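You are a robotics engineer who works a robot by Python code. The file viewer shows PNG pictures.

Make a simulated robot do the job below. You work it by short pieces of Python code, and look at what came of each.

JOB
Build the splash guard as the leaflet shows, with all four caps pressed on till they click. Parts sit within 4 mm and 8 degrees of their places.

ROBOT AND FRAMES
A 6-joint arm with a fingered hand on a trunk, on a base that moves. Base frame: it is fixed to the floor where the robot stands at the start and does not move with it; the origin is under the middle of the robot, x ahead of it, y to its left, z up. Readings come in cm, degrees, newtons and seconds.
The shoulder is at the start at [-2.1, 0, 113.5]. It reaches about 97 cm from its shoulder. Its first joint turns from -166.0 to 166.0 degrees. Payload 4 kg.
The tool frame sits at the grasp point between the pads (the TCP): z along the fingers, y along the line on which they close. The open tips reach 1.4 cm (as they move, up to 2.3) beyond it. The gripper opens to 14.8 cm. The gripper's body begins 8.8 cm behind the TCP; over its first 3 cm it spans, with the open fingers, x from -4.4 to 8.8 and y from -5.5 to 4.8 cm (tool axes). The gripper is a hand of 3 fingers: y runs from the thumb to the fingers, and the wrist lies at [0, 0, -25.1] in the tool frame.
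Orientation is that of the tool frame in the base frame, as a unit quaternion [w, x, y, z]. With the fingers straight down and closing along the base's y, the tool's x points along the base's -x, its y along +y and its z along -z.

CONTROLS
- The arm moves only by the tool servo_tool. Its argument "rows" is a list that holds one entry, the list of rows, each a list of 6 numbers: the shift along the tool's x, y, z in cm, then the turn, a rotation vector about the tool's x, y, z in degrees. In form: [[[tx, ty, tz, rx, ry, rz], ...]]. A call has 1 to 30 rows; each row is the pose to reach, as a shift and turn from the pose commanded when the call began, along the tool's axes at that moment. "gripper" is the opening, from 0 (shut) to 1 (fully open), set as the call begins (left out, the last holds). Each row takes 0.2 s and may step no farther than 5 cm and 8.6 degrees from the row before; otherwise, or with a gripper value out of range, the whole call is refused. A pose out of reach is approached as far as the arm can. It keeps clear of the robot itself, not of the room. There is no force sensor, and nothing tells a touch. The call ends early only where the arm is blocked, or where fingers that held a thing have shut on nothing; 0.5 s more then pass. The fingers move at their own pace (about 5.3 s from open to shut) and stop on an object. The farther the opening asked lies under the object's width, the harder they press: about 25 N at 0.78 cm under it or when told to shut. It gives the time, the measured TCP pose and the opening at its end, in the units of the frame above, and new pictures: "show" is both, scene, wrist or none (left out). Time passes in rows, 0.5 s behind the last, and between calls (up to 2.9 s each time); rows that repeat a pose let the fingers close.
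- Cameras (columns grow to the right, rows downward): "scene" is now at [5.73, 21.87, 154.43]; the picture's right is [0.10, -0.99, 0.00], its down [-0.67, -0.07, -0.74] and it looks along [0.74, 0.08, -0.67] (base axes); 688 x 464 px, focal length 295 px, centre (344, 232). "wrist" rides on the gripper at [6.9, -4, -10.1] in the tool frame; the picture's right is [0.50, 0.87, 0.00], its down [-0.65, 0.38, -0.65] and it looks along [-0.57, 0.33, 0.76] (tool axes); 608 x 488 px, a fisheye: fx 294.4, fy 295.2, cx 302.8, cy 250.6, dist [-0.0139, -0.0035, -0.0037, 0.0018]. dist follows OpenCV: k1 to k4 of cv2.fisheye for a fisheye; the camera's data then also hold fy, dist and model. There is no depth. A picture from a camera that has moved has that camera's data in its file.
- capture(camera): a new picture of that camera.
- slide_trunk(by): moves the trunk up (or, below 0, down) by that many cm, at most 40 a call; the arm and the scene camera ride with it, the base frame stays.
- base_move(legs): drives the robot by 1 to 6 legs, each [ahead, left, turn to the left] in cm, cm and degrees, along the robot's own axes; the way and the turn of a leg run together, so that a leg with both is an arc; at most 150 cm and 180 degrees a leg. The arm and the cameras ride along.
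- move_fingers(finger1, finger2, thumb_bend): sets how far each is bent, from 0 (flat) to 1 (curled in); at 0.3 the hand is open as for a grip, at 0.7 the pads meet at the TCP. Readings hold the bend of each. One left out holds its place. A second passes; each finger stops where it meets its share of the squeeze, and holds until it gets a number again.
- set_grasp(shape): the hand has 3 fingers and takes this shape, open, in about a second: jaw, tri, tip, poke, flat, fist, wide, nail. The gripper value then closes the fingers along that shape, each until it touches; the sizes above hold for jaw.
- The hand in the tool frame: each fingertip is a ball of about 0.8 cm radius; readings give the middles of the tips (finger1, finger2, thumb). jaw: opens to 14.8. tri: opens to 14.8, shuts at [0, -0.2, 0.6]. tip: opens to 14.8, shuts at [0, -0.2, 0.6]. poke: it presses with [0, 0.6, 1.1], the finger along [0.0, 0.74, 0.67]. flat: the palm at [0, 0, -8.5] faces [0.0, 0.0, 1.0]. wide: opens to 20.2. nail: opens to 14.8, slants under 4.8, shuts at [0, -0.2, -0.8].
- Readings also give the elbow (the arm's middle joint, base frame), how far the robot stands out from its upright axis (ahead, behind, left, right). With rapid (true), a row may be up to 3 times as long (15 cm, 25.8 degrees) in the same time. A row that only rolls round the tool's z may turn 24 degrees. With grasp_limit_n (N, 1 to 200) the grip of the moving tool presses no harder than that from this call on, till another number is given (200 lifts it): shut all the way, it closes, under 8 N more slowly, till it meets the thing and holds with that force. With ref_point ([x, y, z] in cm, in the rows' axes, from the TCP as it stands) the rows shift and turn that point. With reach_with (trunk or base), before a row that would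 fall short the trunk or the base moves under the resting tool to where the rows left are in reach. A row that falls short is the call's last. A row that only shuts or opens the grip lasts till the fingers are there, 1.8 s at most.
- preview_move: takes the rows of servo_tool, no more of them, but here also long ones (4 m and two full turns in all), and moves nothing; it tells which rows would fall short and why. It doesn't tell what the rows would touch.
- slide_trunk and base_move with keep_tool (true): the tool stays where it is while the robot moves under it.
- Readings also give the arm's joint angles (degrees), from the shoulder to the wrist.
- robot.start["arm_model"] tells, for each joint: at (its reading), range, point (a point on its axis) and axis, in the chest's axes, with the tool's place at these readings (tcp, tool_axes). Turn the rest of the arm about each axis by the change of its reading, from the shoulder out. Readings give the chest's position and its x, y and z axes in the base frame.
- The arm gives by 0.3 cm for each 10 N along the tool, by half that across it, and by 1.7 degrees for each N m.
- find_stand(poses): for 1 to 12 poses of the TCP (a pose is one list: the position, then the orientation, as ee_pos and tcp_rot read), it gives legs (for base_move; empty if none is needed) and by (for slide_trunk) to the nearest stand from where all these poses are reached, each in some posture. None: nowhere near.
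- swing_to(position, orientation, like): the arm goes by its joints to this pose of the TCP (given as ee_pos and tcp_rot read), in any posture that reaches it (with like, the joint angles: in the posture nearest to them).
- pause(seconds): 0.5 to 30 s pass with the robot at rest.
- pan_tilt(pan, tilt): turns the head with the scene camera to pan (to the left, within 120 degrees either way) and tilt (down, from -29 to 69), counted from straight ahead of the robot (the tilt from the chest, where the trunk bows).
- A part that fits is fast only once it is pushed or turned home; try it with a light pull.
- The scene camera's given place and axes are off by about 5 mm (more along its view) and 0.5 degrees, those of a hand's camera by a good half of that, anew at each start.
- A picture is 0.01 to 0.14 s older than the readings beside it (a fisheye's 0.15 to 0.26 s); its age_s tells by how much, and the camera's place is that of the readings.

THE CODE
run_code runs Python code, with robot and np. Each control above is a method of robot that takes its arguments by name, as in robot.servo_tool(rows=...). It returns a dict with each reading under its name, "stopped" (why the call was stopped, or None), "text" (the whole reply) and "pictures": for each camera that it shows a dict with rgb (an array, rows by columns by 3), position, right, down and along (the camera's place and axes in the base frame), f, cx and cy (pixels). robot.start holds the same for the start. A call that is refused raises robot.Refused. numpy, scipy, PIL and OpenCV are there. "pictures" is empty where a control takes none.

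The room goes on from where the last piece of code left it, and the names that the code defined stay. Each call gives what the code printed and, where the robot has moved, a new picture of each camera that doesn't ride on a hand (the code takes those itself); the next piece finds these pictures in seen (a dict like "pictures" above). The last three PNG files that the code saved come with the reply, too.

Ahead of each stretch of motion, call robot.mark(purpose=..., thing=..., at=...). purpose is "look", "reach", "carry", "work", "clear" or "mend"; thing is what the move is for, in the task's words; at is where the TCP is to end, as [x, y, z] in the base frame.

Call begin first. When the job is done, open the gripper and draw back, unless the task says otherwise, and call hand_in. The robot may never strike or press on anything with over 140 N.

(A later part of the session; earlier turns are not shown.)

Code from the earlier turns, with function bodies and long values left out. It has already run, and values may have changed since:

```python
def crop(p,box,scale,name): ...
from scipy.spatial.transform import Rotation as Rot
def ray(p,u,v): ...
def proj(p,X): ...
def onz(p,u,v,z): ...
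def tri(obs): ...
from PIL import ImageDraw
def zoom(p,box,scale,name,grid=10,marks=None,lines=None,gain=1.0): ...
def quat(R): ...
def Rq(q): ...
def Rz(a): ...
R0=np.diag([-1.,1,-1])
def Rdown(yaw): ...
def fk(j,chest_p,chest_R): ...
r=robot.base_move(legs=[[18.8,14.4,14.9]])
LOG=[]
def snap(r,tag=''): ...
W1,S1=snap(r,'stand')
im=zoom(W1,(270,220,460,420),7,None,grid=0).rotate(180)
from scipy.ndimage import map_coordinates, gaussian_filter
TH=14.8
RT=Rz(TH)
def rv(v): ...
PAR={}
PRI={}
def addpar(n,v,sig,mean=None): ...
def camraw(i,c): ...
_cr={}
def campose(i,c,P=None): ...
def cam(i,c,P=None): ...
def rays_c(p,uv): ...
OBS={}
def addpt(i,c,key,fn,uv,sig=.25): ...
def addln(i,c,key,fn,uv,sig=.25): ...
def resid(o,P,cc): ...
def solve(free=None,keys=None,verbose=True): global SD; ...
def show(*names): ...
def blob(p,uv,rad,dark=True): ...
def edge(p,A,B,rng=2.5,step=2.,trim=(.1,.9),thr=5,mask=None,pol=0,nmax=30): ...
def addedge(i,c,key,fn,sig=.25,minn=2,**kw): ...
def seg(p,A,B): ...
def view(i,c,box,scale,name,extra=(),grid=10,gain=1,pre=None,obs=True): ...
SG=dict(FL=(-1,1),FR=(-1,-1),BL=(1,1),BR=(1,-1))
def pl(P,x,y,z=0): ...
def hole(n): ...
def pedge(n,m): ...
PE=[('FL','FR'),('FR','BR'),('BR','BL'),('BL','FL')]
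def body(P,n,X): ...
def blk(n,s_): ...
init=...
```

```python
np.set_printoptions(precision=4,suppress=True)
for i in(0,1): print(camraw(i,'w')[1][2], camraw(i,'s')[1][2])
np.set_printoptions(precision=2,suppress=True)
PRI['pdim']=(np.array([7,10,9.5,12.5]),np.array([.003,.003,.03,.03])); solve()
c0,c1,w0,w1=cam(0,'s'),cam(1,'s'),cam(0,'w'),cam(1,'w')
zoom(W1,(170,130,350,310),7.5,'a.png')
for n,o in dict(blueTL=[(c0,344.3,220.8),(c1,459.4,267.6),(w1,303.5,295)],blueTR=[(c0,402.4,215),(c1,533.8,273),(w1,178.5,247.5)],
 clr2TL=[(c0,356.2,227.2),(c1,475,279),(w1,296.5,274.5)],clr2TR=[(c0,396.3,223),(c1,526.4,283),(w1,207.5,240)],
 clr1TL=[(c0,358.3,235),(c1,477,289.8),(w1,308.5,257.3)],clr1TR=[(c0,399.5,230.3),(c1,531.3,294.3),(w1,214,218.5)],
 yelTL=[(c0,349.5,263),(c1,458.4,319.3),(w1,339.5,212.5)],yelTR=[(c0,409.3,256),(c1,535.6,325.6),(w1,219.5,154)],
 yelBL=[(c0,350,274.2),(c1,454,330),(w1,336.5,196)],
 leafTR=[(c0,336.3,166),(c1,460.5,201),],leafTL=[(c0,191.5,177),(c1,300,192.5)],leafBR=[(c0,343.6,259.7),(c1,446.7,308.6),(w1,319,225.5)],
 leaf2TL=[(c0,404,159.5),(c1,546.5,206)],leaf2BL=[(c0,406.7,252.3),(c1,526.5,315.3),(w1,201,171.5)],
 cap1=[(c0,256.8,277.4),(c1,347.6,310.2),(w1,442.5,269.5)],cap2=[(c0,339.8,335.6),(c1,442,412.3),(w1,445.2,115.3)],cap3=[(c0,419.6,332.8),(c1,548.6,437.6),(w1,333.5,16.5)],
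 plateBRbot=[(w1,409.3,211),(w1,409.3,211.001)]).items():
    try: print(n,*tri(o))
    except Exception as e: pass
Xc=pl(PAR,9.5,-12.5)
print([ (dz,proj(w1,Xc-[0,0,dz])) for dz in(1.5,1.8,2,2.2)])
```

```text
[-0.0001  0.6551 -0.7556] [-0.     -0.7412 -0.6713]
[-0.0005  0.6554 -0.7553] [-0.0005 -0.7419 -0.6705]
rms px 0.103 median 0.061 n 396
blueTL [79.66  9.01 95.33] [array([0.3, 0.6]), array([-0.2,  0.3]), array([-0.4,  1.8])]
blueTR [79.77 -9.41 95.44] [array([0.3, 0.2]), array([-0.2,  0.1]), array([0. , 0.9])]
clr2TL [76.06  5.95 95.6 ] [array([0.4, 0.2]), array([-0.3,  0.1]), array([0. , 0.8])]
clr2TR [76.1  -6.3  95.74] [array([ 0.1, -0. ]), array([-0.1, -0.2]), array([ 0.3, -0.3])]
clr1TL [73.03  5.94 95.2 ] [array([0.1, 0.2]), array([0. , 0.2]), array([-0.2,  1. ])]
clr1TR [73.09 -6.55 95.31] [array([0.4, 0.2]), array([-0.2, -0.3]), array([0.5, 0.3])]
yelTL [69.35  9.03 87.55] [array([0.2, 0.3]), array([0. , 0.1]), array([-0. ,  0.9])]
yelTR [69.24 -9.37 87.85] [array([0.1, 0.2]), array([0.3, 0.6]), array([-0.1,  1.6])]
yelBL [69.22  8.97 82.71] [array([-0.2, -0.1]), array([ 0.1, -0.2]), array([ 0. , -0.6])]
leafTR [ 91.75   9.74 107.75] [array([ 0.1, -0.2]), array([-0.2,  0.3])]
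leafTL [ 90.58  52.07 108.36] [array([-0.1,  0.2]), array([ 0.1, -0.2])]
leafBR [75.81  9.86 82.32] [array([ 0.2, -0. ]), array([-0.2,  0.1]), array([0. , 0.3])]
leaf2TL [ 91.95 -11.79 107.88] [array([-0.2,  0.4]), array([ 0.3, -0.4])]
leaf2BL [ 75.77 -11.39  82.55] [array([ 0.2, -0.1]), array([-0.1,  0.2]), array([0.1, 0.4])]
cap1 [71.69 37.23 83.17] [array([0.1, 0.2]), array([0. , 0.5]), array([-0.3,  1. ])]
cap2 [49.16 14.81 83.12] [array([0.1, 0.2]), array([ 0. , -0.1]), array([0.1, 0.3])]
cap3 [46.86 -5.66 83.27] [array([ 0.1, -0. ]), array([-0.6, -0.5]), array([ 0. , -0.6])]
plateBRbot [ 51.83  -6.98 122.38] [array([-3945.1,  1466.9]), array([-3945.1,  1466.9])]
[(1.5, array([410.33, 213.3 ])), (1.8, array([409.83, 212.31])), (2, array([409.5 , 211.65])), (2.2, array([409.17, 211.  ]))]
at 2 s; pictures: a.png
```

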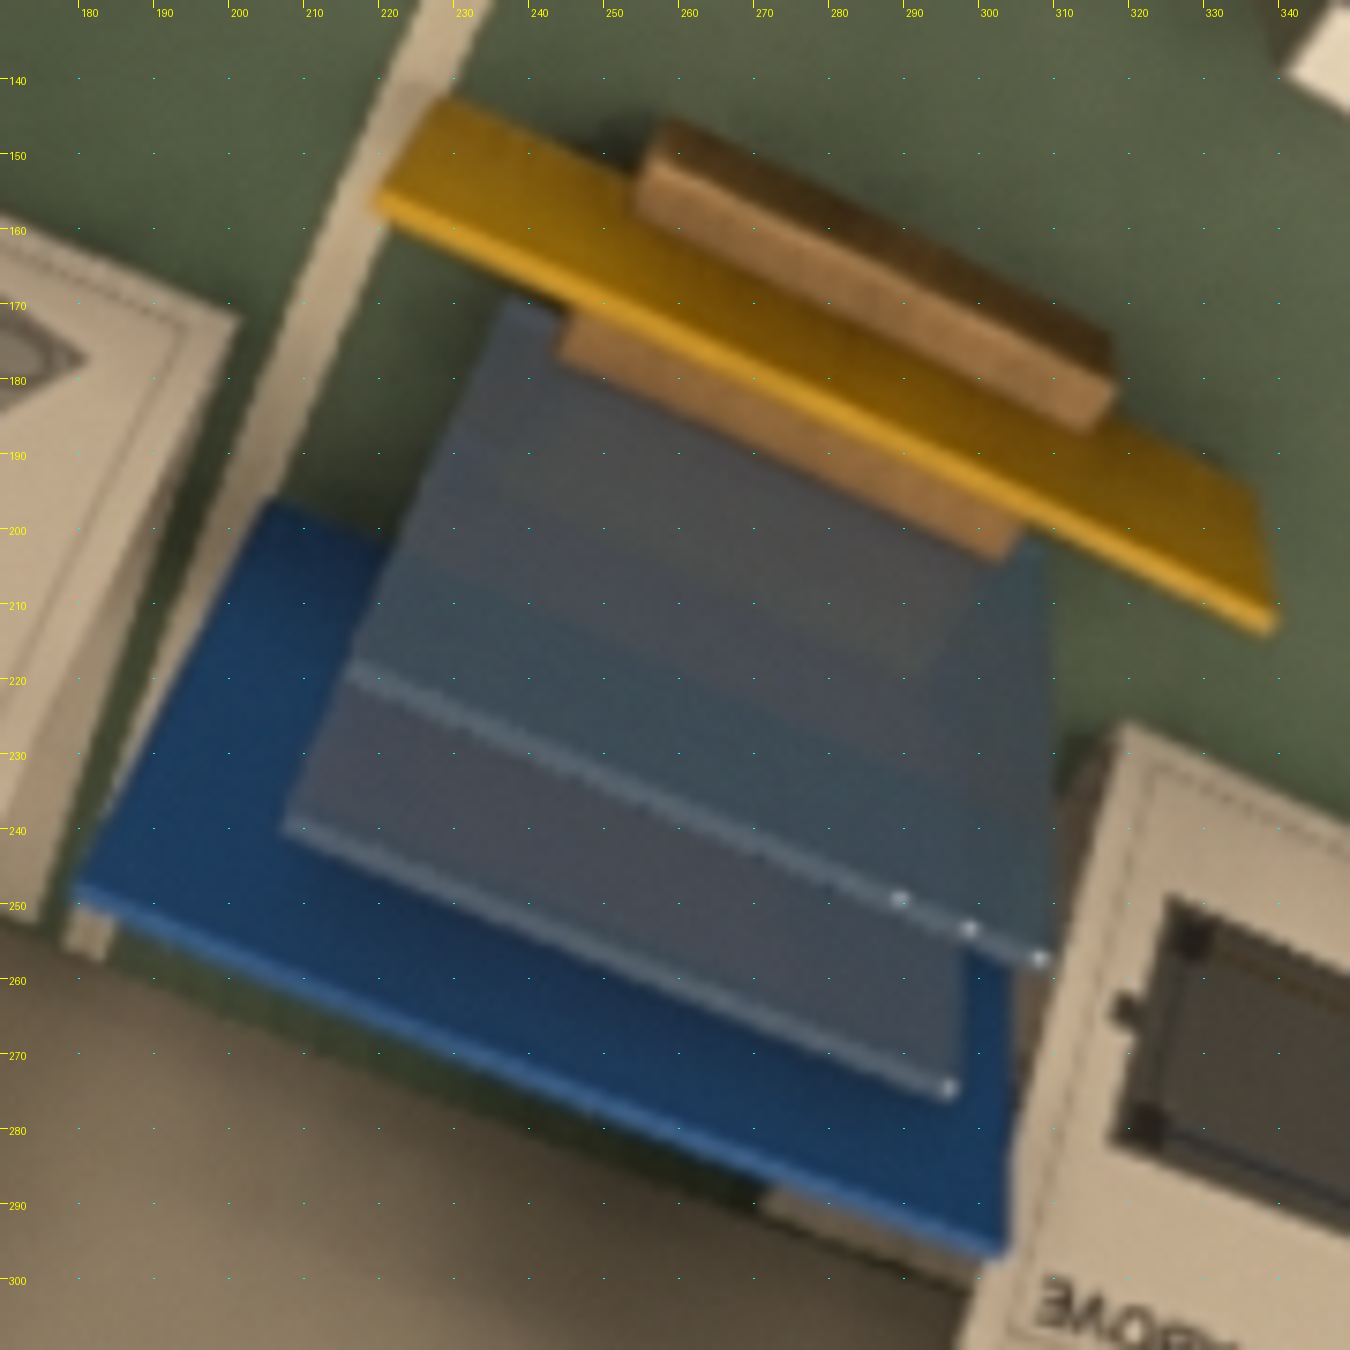

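```python
s_,c_=0.6552,0.75546
RC=np.array([[.5,.86603,0],[-.86603*c_,.5*c_,-s_],[-.86603*s_,.5*s_,c_]]).T; TC=np.array([6.9,-3.985,-10.1])
def tool(i,P=None):
    P=P or PAR
    if (i,'w') not in _cr: campose(i,'w')
    t,R=_cr[(i,'w')]; e=P['vw%d'%i]; Rt=rv(e[3:])@R@RC.T
    return t+e[:3]-Rt@TC,Rt
def meas(r): return RT.T@np.array(r['ee_pos']),RT.T@Rq(r['tcp_rot'])
def ypr(R):
    M=R@R0.T; y=np.degrees(np.arctan2(M[1,0]-M[0,1],M[0,0]+M[1,1])); v=np.degrees(Rot.from_matrix(M@Rz(-y)).as_rotvec()); return np.array([v[0],v[1],y])
CMD=list(meas(r)); LAST=r
def plan(wps,v=4.,w=7.5,blend=3.,nmin=2,acc=1.3,start=None):
    # wps: list of (p,R or None); rounded corners, eased ends
    p0,Ra=start or CMD; Ps=[np.array(p0,float)];Rs=[Ra]
    for p,R in wps: Ps.append(np.array(p,float));Rs.append(Rs[-1] if R is None else R)
    L=[max(np.linalg.norm(Ps[k+1]-Ps[k]),np.degrees(Rot.from_matrix(Rs[k].T@Rs[k+1]).magnitude())*v/w,1e-6) for k in range(len(wps))]
    S=np.concatenate([[0],np.cumsum(L)])
    from scipy.spatial.transform import Slerp
    sl=Slerp(S,Rot.from_matrix(Rs)); Ps=np.array(Ps)
    lin=lambda s:np.array([np.interp(s,S,Ps[:,j]) for j in range(3)])
    def pos(s):
        for k in range(1,len(S)-1):
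            b=min(blend,L[k-1]/2,L[k]/2)
            if abs(s-S[k])<b:
                t=(s-S[k]+b)/(2*b); return (1-t)**2*lin(S[k]-b)+2*t*(1-t)*Ps[k]+t*t*lin(S[k]+b)
        return lin(s)
    D=S[-1]; vv=min(v,np.sqrt(D*acc)); ta=vv/acc; T=D/vv+ta; n=max(nmin,int(np.ceil(T)))
    out=[]
    for t in np.arange(1,n+1)/n*T:
        s=.5*acc*t*t if t<ta else (D-.5*acc*(T-t)**2 if t>T-ta else vv*(t-ta/2)); s=min(max(s,0),D)
        out.append((pos(s),sl(s).as_matrix()))
    return out
def torows(path):
    p0,Ra=CMD
    return [[float(x) for x in np.concatenate([Ra.T@(p-p0),np.degrees(Rot.from_matrix(Ra.T@R).as_rotvec())])] for p,R in path]
def rep(r):
    p,R=meas(r); print('t',r['time_s'],'stop',r['stopped'],'| tcp',p,'rot',ypr(R),'| cmd-meas',CMD[0]-p,'| w',r['grip_width'],'bend',r['bend'],'tips',r['fingertips'],'| j',r['joint angles'])
def run(path,**kw):
    global LAST
    for k in range(0,len(path),30):
        pp=path[k:k+30]; r=robot.servo_tool(rows=[torows(pp)],**(kw if k==0 else {})); LAST=r
        CMD[0],CMD[1]=pp[-1]; rep(r)
        if r['stopped']: print(r['text']); CMD[0],CMD[1]=meas(r); break
    return r
def go(wps,v=4.,w=7.5,blend=3.,nmin=2,acc=1.3,**kw): return run(plan(wps,v,w,blend,nmin,acc),**kw)
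def grip(g,n=1,**kw): return run([tuple(CMD)]*n,gripper=g,**kw)
def mark(purpose,thing,p): robot.mark(purpose=purpose,thing=thing,at=[round(float(x),1) for x in RT@np.array(p,float)])
def prev(wps): print(robot.preview_move(rows=[torows([(np.array(p,float),R) for p,R in wps])])['text'])
YP=PAR['plate'][3]; RP=Rdown(-90+YP)
q=PAR['rp3']; tgt=np.array([q[0]+.5,q[1],q[2]+5.])
prev([(tgt,RP),([62.6,44,102],RP),([62.6,44,96],RP),([48.8,24,96],RP),([79.7,0,94],RP),([79.7,0,104],RP),([63,34,112],RP),([56,44,112],Rdown(0)),([49,14.8,84],Rdown(0)),([71.7,37,84],Rdown(0))])
mark('reach','post 1',tgt-[0,0,7])
r=go([(tgt,RP)],nmin=15,gripper=5.4/14.8)
W,S=snap(r,'over post3')
view(2,'w',(0,0,608,488),2.2,'a.png',grid=50)
```

```text
every row is in reach
fingertips at the last pose, as now bent (base frame): [[52.0, 56.4, 83.3], [65.7, 60.0, 83.3], [62.0, 46.3, 83.3]]
t 5.7 stop None | tcp [ 56.5   13.87 103.13] rot [ -0.09  -0.07 -89.69] | cmd-meas [-0.07 -0.1   0.17] | w 5.39 bend [0.55, 0.55, 0.55] tips [[3.11, 1.7, 0.58], [-3.14, 1.68, 0.61], [0.06, -3.48, 0.63]] | j [-3.8, 3.9, 0.0, 123.2, -0.7, 46.0, 3.8]
snap 2 over post3
at 6 s; pictures: scene, a.png
```

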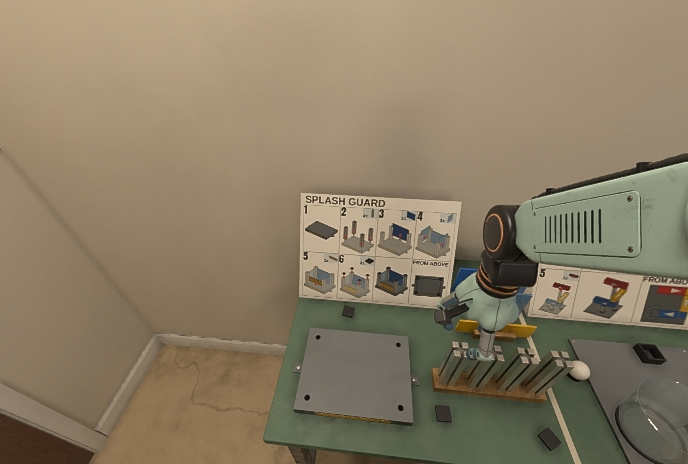

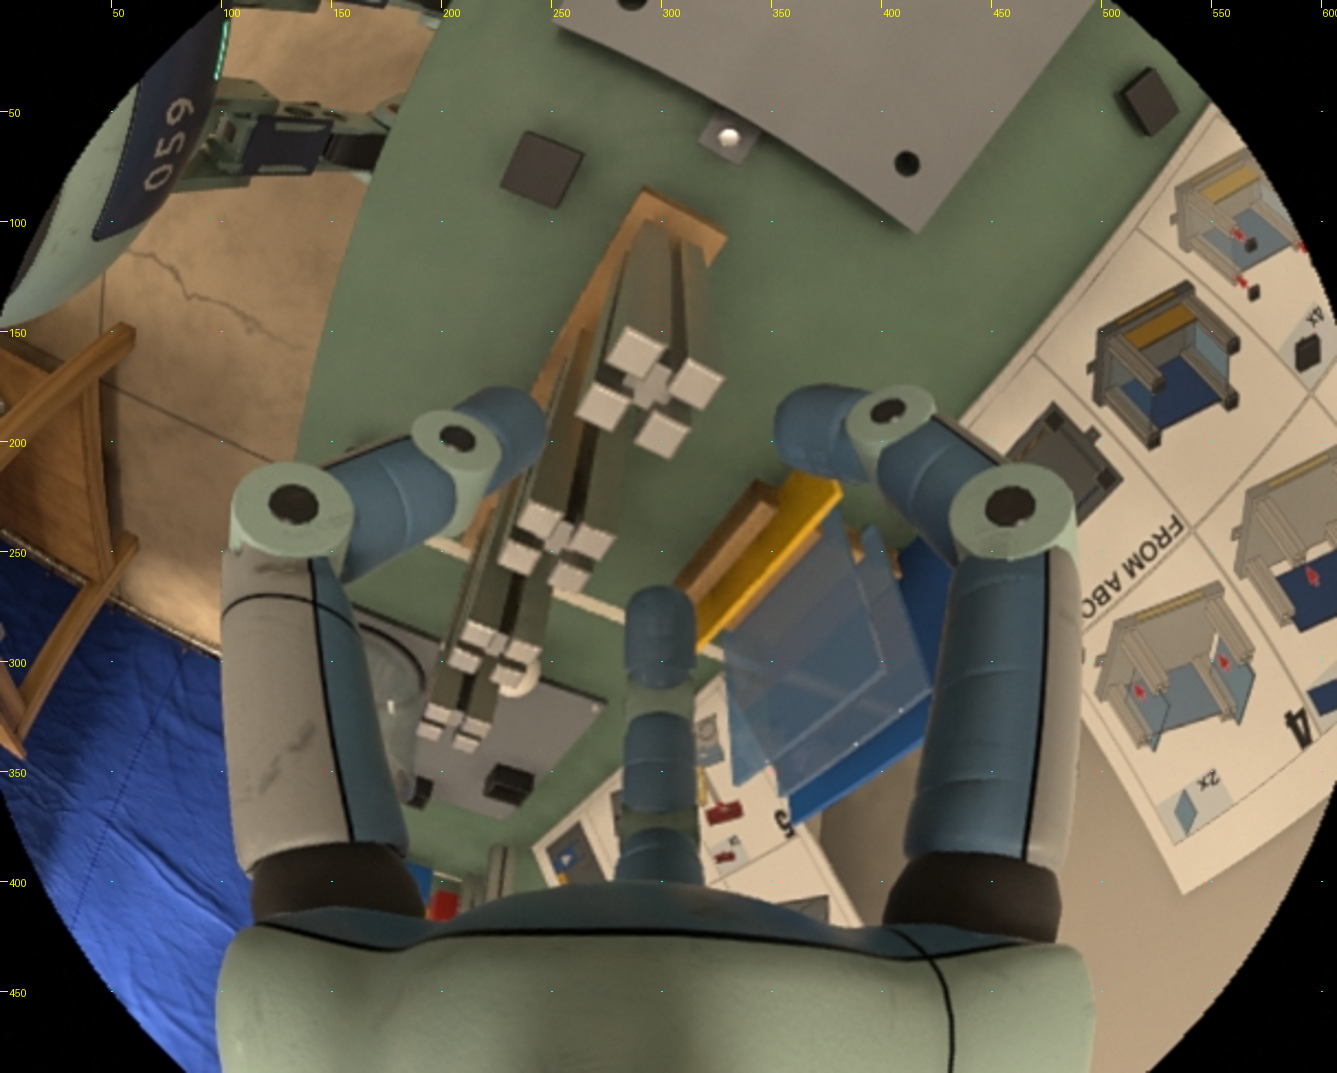

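```python
def inimg(p,uv,m=6):
    h,w_=p['rgb'].shape[:2]
    return m<uv[0]<w_-m and m<uv[1]<h-m and (p.get('model')!='fisheye' or np.hypot(uv[0]-303,uv[1]-250)<305)
def addblocks(i,c,n,which=SG,sig=.25):
    p=cam(i,c)
    for b in which:
        X=blk(n,SG[b])(PAR); uv=proj(p,X); rad=1.0*np.linalg.norm(proj(p,X+.01*p['right'])-uv)*100
        def be(k,b=b):
            def f(P):
                h,g=P['postd']; C=np.array([[g,g,0],[h,g,0],[h,h,0],[g,h,0]])*[SG[b][0],SG[b][1],1]
                if SG[b][0]*SG[b][1]<0: C=C[::-1]
                return body(P,n,C[[k,(k+1)%4]])
            return f
        for k in range(4): addedge(i,c,'%s%se%d'%(n,b,k),be(k),rng=min(3,rad*.25),trim=(.25,.75),step=1.5,thr=8,pol=-1,sig=sig,nmax=5)
def addholes(i,c,names):
    p=cam(i,c)
    for n in names:
        X=hole(n)(PAR); uv=proj(p,X); rad=1.1*np.linalg.norm(proj(p,X+.01*p['right'])-uv)*100
        if not inimg(p,uv,rad): print('hole',n,'out'); continue
        b=blob(p,uv,rad); print('hole',n,b-uv); addpt(i,c,'h'+n,hole(n),b,.15)
def addplate(i,c,edges=PE,mask=None,rng=2.):
    for e in edges:
        n=addedge(i,c,'pe'+e[0]+e[1],pedge(*e),rng=rng,trim=(.03,.17) if e==('FL','FR') and c=='s' else (.03,.97),mask=mask,thr=4,minn=4)
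for n,uv in dict(FL=(288,159.7),BL=(315.5,173.7),FR=(273.4,183.5),BR=(300,197)).items(): addpt(2,'w','tmp'+n,blk('rp3',SG[n]),uv,.5)
addpt(2,'w','hBR',hole('BR'),blob(W,(411.7,73.8),10),.15)
addholes(2,'s',SG); addplate(2,'s')
solve(); show('cw','cs','plate','rp3','vw2')
for n in SG: OBS.pop((2,'w','tmp'+n))
for k in range(4): addblocks(2,'w','rp%d'%k)
for k in range(3): addblocks(1,'w','rp%d'%k)
addplate(2,'w',[('FR','BR'),('BR','BL')])
solve(); show(*PAR)
tp,tR=tool(2); print(tp,ypr(tR),meas(LOG[2]['r'])[0])
def ball(p,C,rad=.8):
    d=C-p['position'];D=np.linalg.norm(d);d/=D;u=np.cross(d,[.3,.2,1]);u/=np.linalg.norm(u);v=np.cross(d,u);a=np.linspace(0,2*np.pi,17)
    P=C+rad/np.sqrt(1-(rad/D)**2)*(np.cos(a)[:,None]*u+np.sin(a)[:,None]*v); return [(P[k],P[k+1]) for k in range(16)]
def tips(i,c):
    tp,tR=tool(i); return sum([ball(cam(i,c),tp+tR@np.array(f)) for f in LOG[i]['r']['fingertips']],[])
view(2,'w',(170,60,450,350),5,'a.png',extra=tips(2,'w'))
view(2,'s',(420,270,560,400),9,'b.png',extra=tips(2,'s'))
p=cam(2,'w')
for uv,hw in [((207.5,198.5),.85),((133,229),1.0),((155,400),0.)]:
    o,d=ray(p,*uv); o=tR.T@(o-tp); d=tR.T@d; print(o+d*(hw-o[0])/d[0])
zoom(W,(440,40,608,410),4,None,grid=0).rotate(-135,expand=True).save('c.png')
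```

```text
hole FL [ 0.02 -0.1 ]
hole FR [ 0.14 -0.03]
hole BL [ 0.06 -0.19]
hole BR [ 0.08 -0.16]
rms px 0.108 median 0.063 n 519
cw [-0.03  0.17 -0.18 -0.   -0.05 -0.16] +- [0.08 0.2  0.23 0.1  0.11 0.11]
cs [ 0.48  0.42  0.76 -0.02 -0.56 -0.24] +- [0.16 0.26 0.24 0.14 0.13 0.12]
plate [55.87 34.01 84.35  0.5 ] +- [0.1  0.07 0.31 0.14]
rp3 [56.03 13.82 98.3   0.02  0.    0.31] +- [0.07 0.07 0.3  0.2  0.2  0.6 ]
vw2 [-0.   -0.    0.   -0.02  0.02  0.01] +- [0.05 0.05 0.05 0.08 0.07 0.08]
rms px 0.222 median 0.103 n 955
cw [-0.01  0.14 -0.22  0.02 -0.1  -0.14] +- [0.07 0.2  0.23 0.08 0.1  0.11]
cs [ 0.6   0.38  0.82 -0.08 -0.67 -0.19] +- [0.15 0.25 0.23 0.13 0.13 0.11]
plate [55.86 34.06 84.31  0.51] +- [0.1  0.07 0.3  0.13]
pdim [ 7.  10.   9.5 12.5] +- [0.   0.   0.01 0.01]
postd [1.45 0.35] +- [0. 0.]
rp0 [56.2  -4.73 98.2  -0.27  0.01  0.37] +- [0.06 0.06 0.3  0.17 0.18 0.19]
rp1 [56.14  1.46 98.24 -0.3  -0.05  0.42] +- [0.06 0.06 0.3  0.16 0.17 0.2 ]
rp2 [56.08  7.65 98.28  0.1   0.03  0.6 ] +- [0.06 0.06 0.3  0.16 0.16 0.19]
rp3 [56.03 13.84 98.29 -0.14  0.05  0.52] +- [0.06 0.06 0.3  0.18 0.18 0.18]
vs0 [ 0.01 -0.   -0.01 -0.01 -0.01  0.01] +- [0.05 0.05 0.05 0.06 0.06 0.06]
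vs1 [-0.01 -0.01  0.    0.02  0.01 -0.01] +- [0.05 0.05 0.04 0.06 0.06 0.06]
vw1 [ 0.03 -0.    0.04  0.02 -0.09  0.03] +- [0.05 0.05 0.04 0.06 0.07 0.05]
vw0 [-0.03  0.01 -0.02  0.03  0.07  0.04] +- [0.05 0.05 0.05 0.06 0.07 0.06]
vw2 [-0.   -0.   -0.01  0.01  0.04 -0.07] +- [0.05 0.05 0.04 0.07 0.07 0.05]
vs2 [-0.    0.   -0.    0.    0.01  0.01] +- [0.05 0.05 0.05 0.06 0.06 0.06]
[ 56.58  13.96 103.23] [  0.01   0.06 -89.72] [ 56.5   13.87 103.13]
[ 0.85 -4.39 -1.73]
[ 1.   -5.94 -4.67]
[ 0.   -3.86 -8.48]
at 6 s; pictures: a.png, b.png, c.png
```

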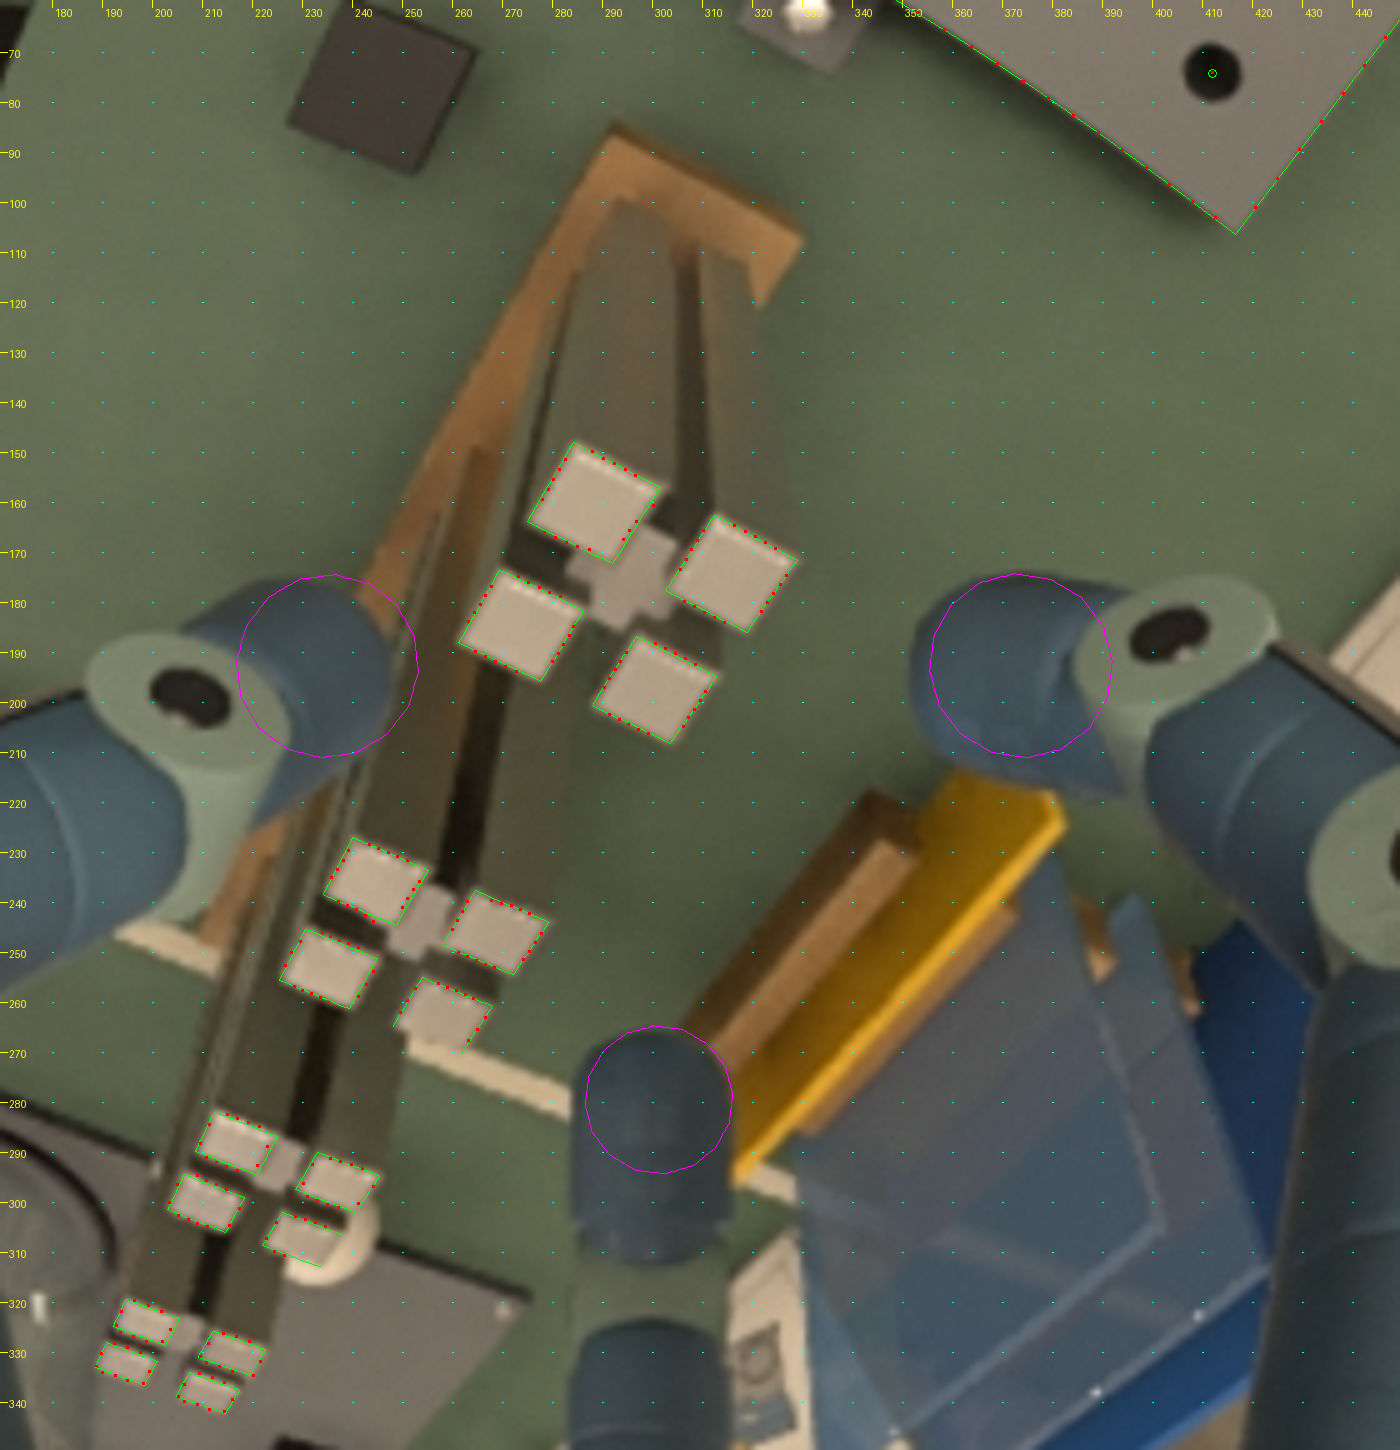

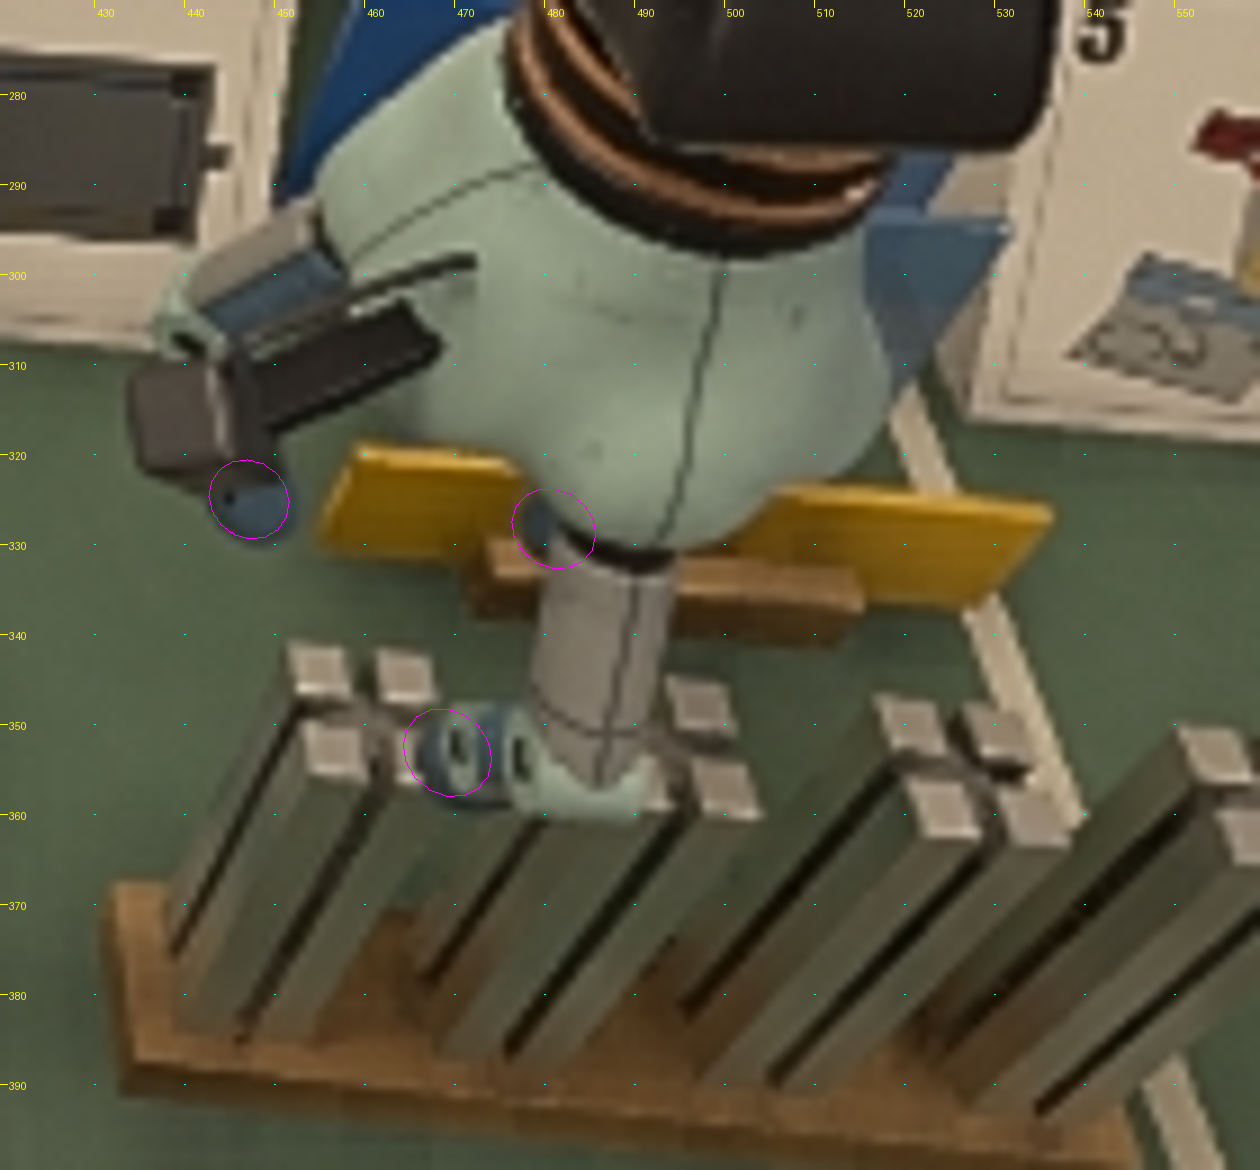

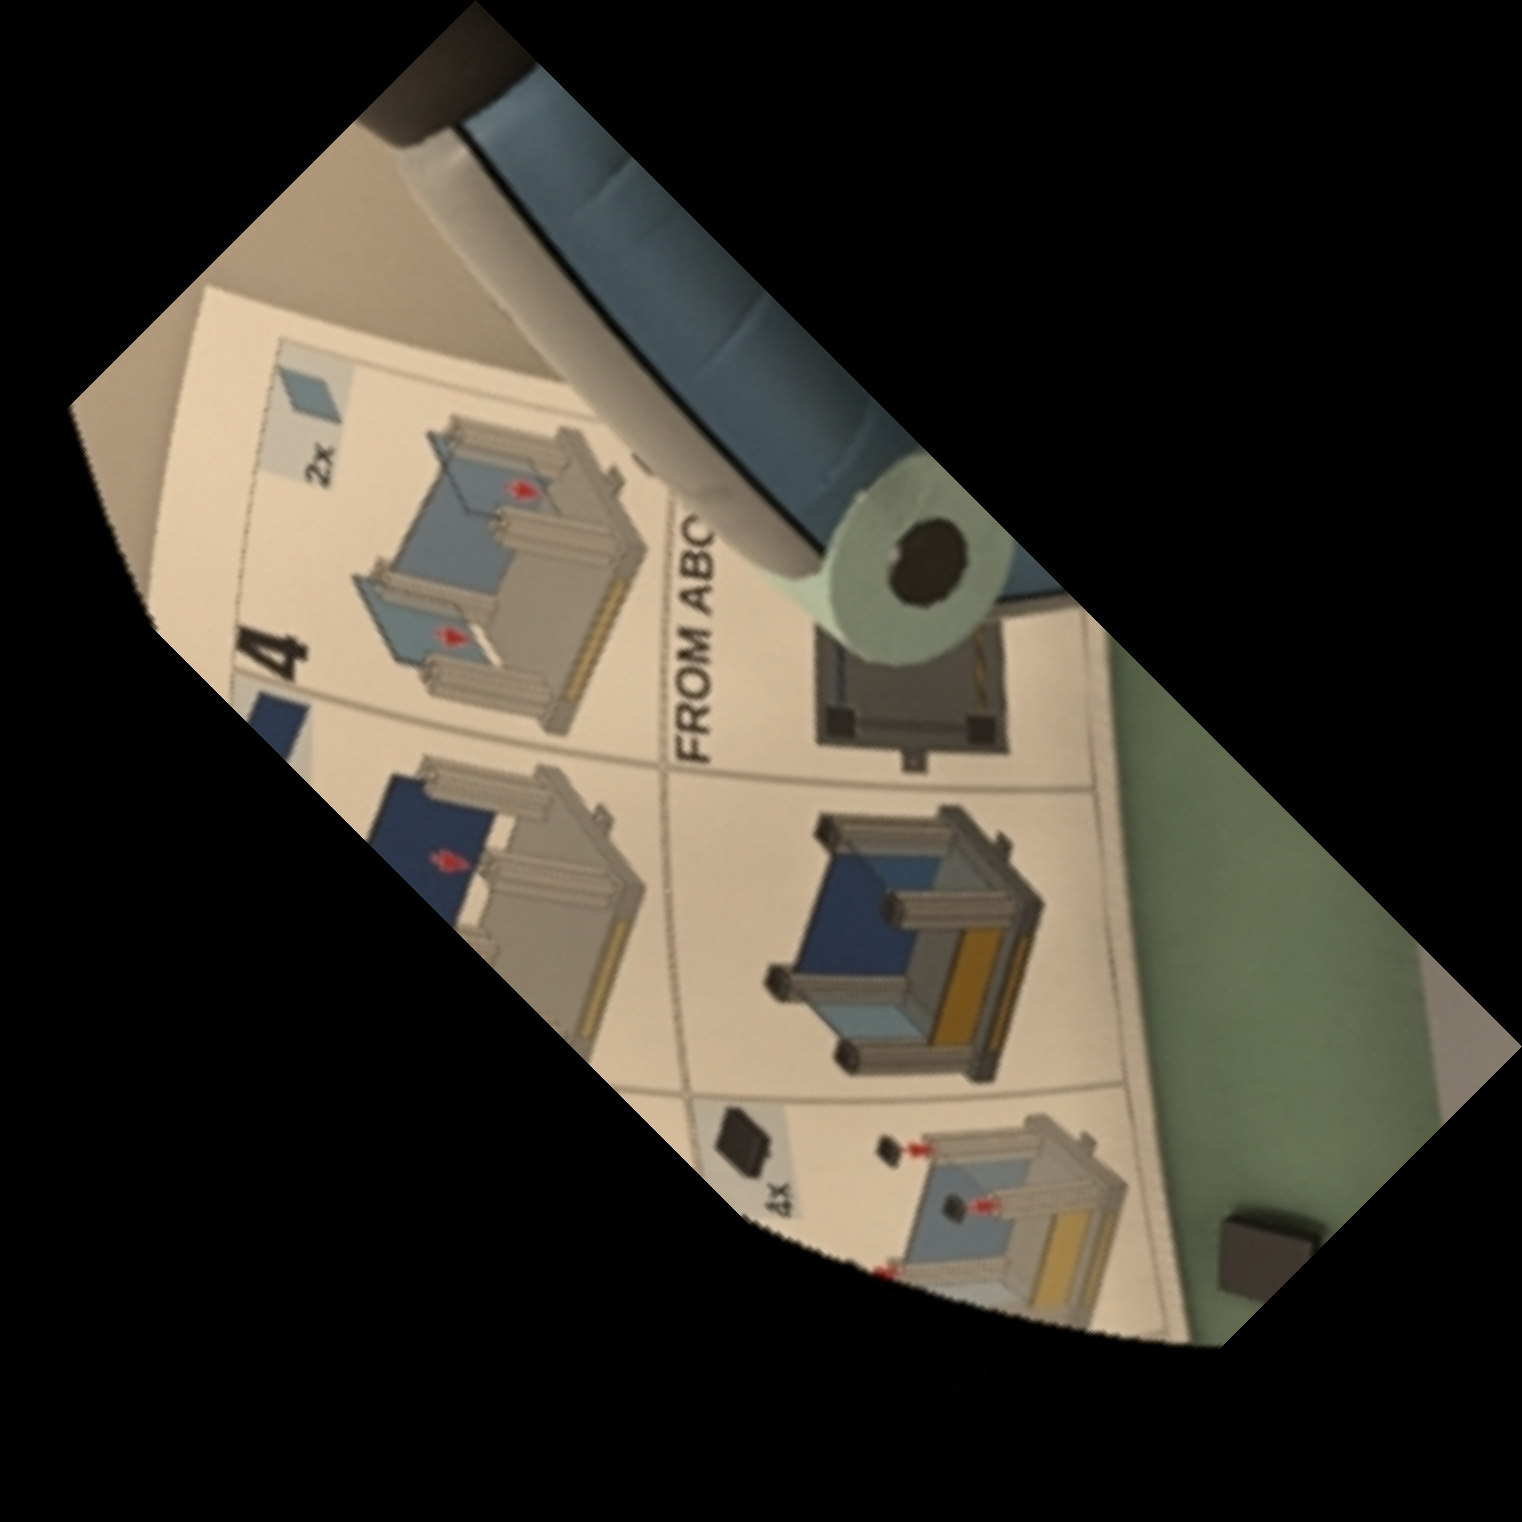

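```python
W,S=snap(r,'over post3 again')
print(W['position'],LOG[2]['w']['position'],W['age_s'])
print(robot.capture(camera='wrist')['text'])
a=view(3,'w',(170,150,450,320),5,'a.png',extra=tips(3,'w'))
b=view(1,'w',(90,110,530,370),3.2,'b.png',extra=tips(1,'w'),obs=False)
```

```text
snap 3 over post3 again
[ 45.51  33.58 113.34] [ 45.51  33.58 113.34] 0.181
taken
at 6 s; pictures: a.png, b.png
```

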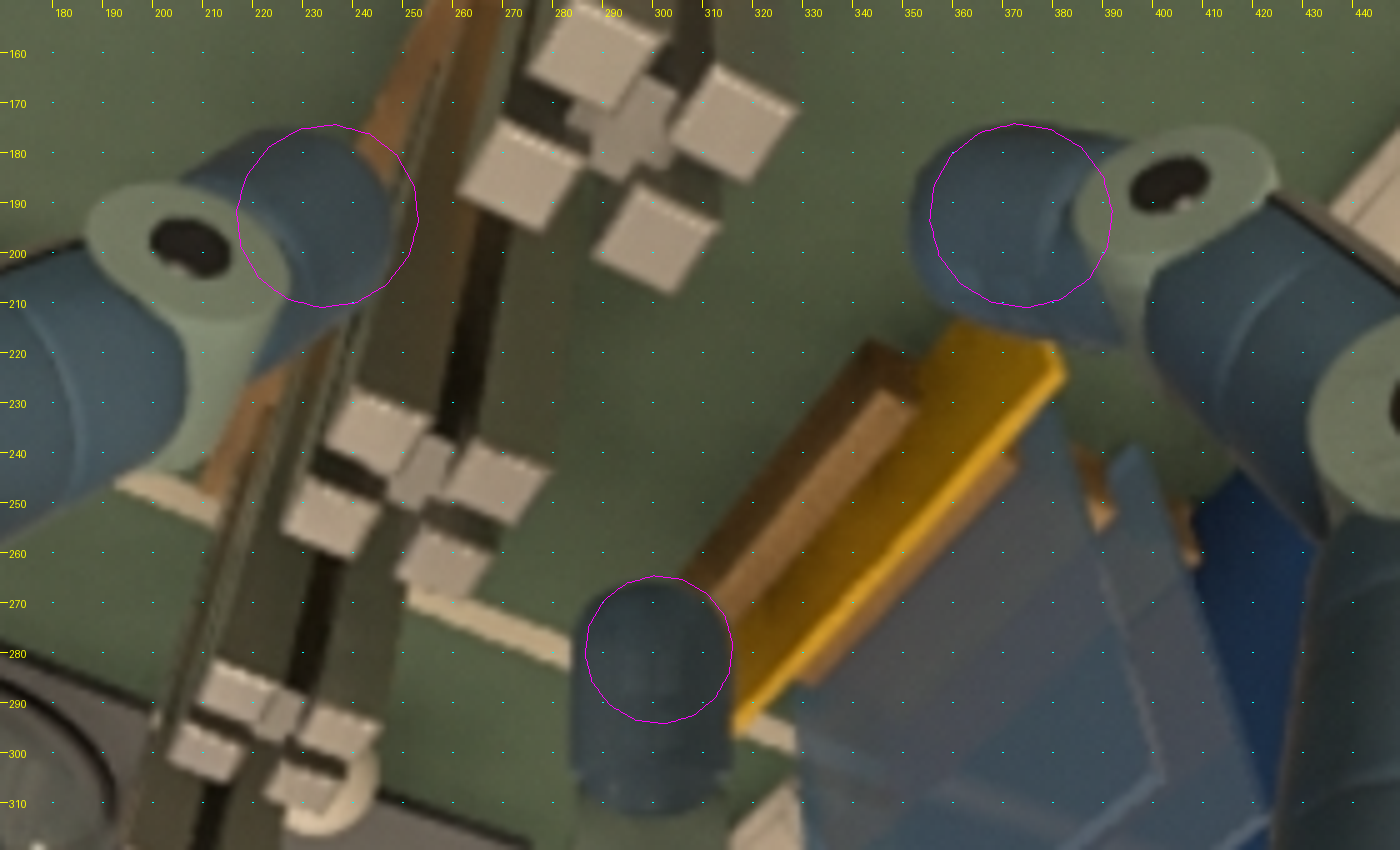

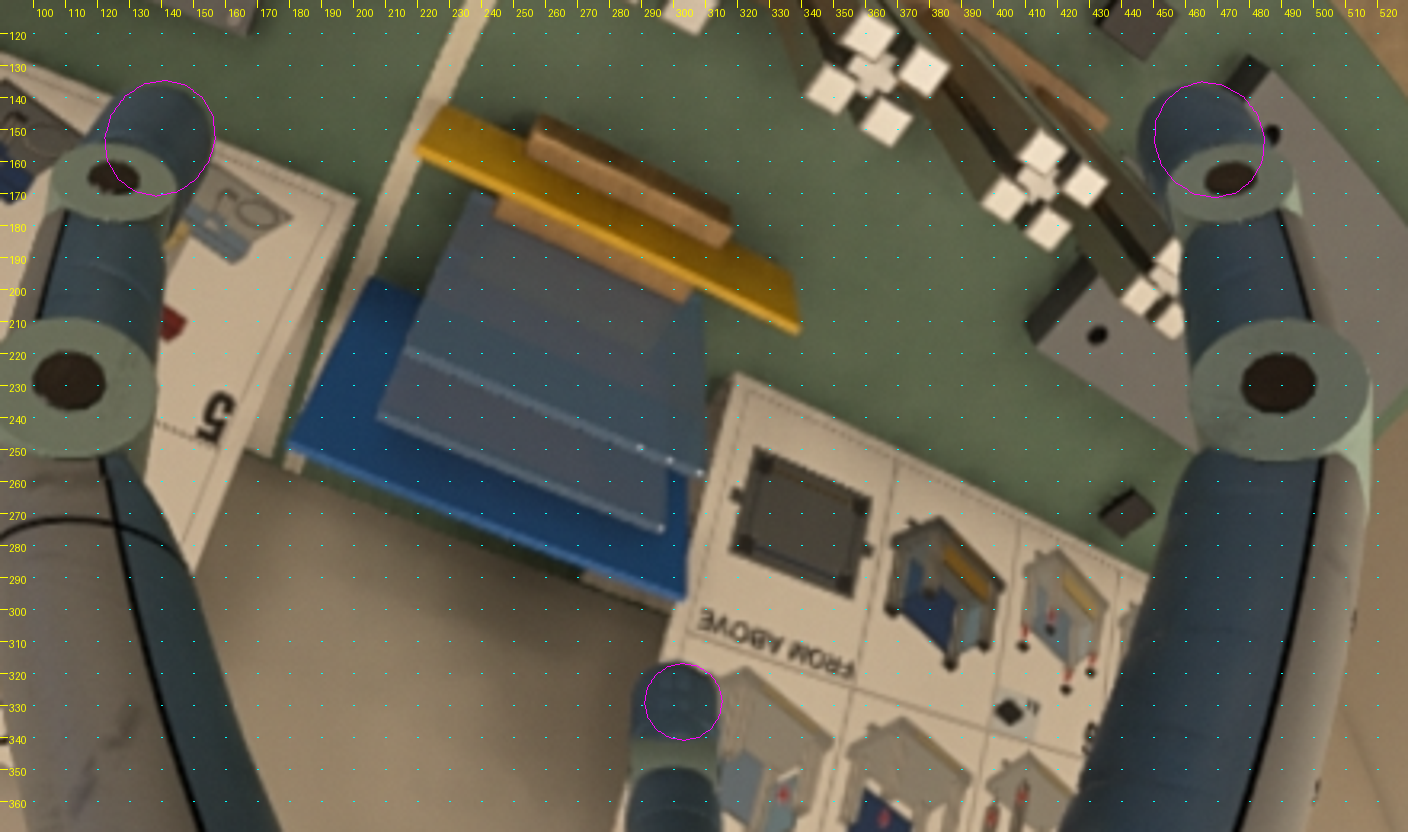

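```python
def sync(i): CMD[0],CMD[1]=tool(i)
sync(2)
YP=PAR['plate'][3]; RP=Rdown(-90+YP)
OFFP=np.array([-.06,-.55,-3.0])
tgt=PAR['rp3'][:3]-RP@OFFP
mark('reach','post 1',tgt)
r=go([(tgt,RP)],v=2.5)
r=grip(0,n=1,grasp_limit_n=25)
W,S=snap(r,'post3 gripped')
def postlines(n,P=None,L=14):
    P=P or PAR; C=np.array([[1,1],[1,-1],[-1,-1],[-1,1]])*1.5; o=[]
    for k in range(4):
        a,b=C[k],C[(k+1)%4]
        o+=[body(P,n,[[*a,0],[*b,0]]),body(P,n,[[*a,-L],[*b,-L]]),body(P,n,[[*a,0],[*a,-L]])]
    return o
view(4,'w',(170,90,450,350),5,'a.png',extra=postlines('rp3'))
```

```text
t 7.2 stop None | tcp [56.55 14.1  95.15] rot [ -0.07   0.09 -89.53] | cmd-meas [ 0.03 -0.2   0.14] | w 5.39 bend [0.55, 0.55, 0.55] tips [[3.11, 1.7, 0.58], [-3.14, 1.68, 0.61], [0.06, -3.48, 0.63]] | j [-3.6, 13.0, 0.0, 127.3, -0.9, 32.8, 3.9]
t 9.3 stop None | tcp [56.46 13.92 95.31] rot [  0.09   0.07 -89.53] | cmd-meas [ 0.12 -0.02 -0.02] | w 3.21 bend [0.62, 0.63, 0.61] tips [[2.11, 1.01, 0.5], [-1.86, 1.03, 0.49], [0.01, -2.23, 0.51]] | j [-3.5, 13.0, 0.0, 127.3, -0.9, 32.8, 3.7]
snap 4 post3 gripped
at 9 s; pictures: scene, a.png
```

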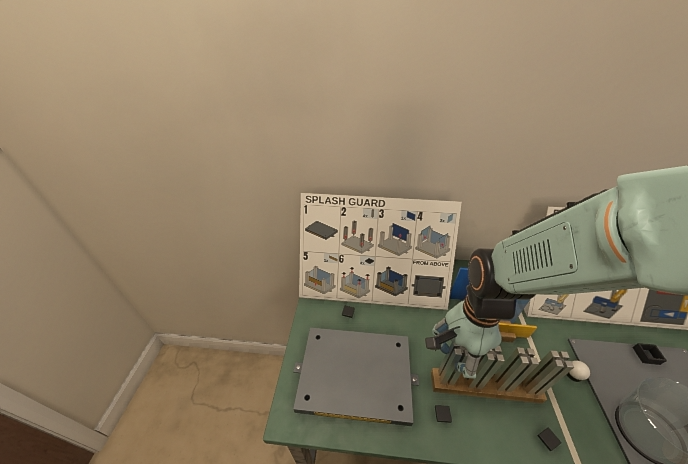

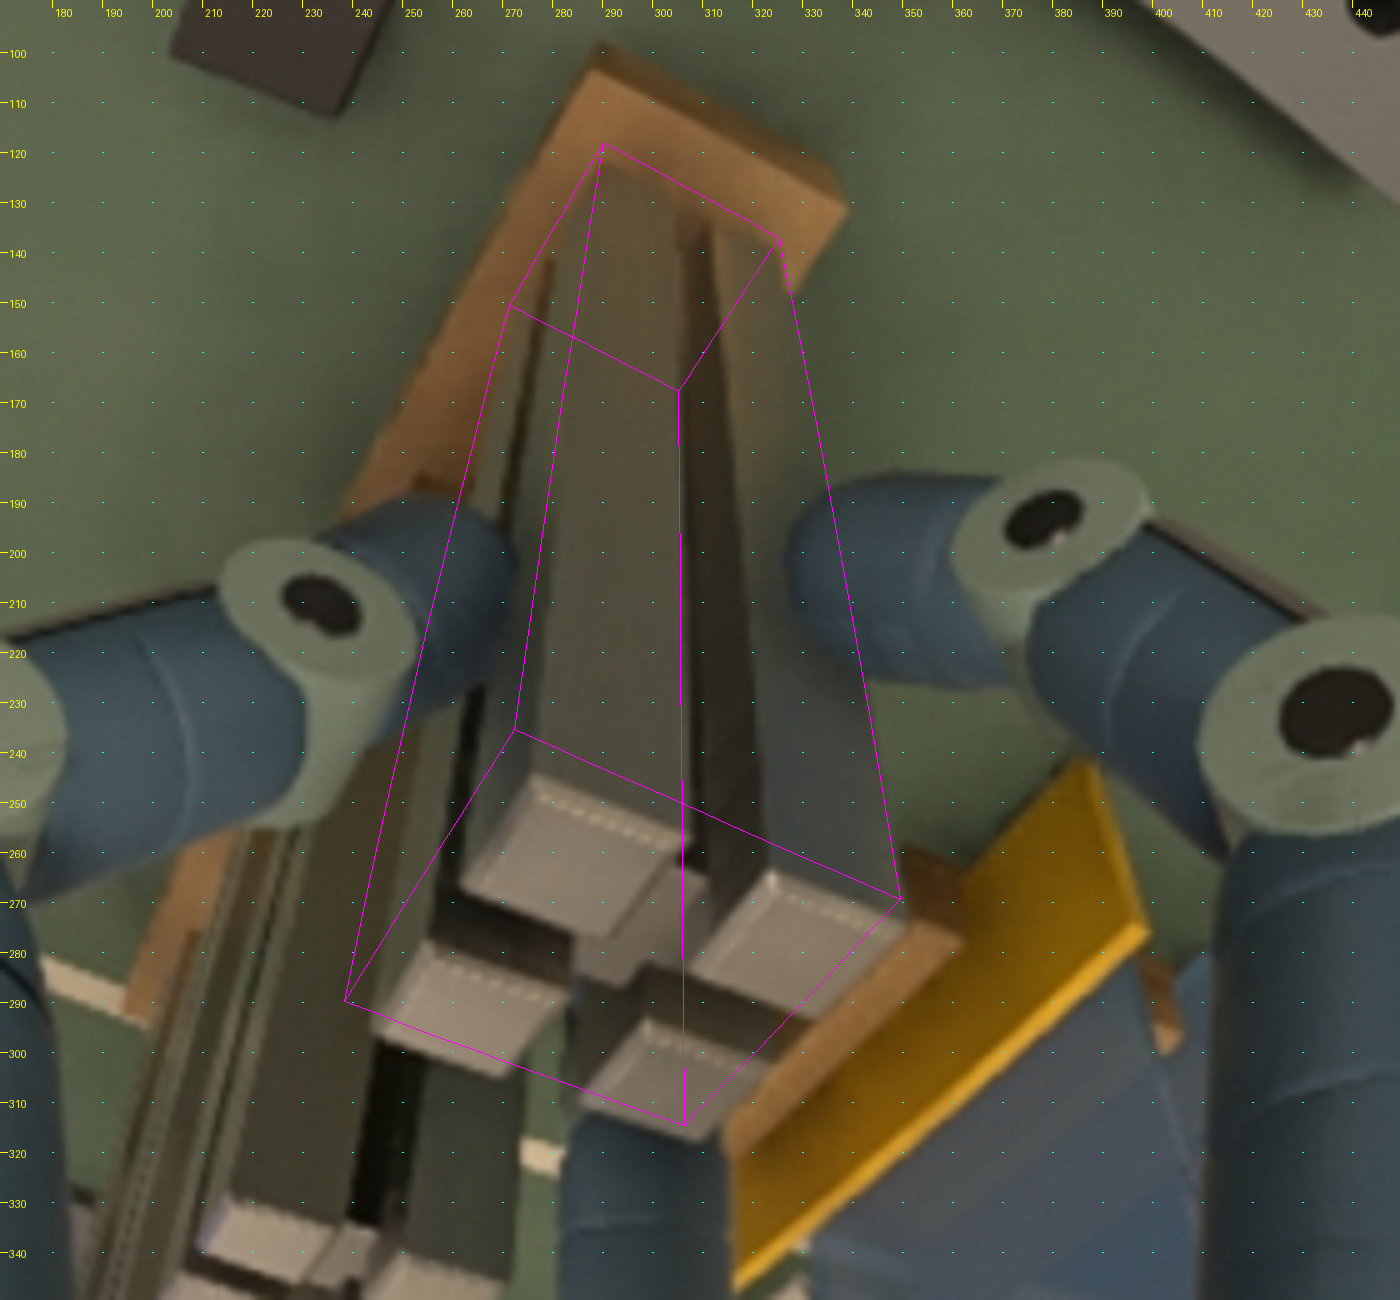

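```python
H=hole('BL')(PAR)
mark('carry','post 1 to the back left hole',H+[0,0,14]-RP@OFFP)
r=go([(CMD[0]+[0,0,4.2],None)],v=1.5,acc=.6)
W,S=snap(r,'post3 lifted')
view(5,'w',(170,60,450,350),5,'a.png')
view(5,'s',(400,290,560,430),9,'b.png')
```

```text
t 11.1 stop None | tcp [56.45 13.95 99.5 ] rot [ -0.07   0.09 -89.53] | cmd-meas [ 0.13 -0.05 -0.01] | w 3.18 bend [0.62, 0.63, 0.62] tips [[2.09, 1.08, 0.54], [-1.9, 1.05, 0.48], [0.03, -1.99, 0.37]] | j [-3.5, 7.7, 0.0, 125.5, -0.8, 39.8, 3.6]
snap 5 post3 lifted
at 11 s; pictures: scene, a.png, b.png
```

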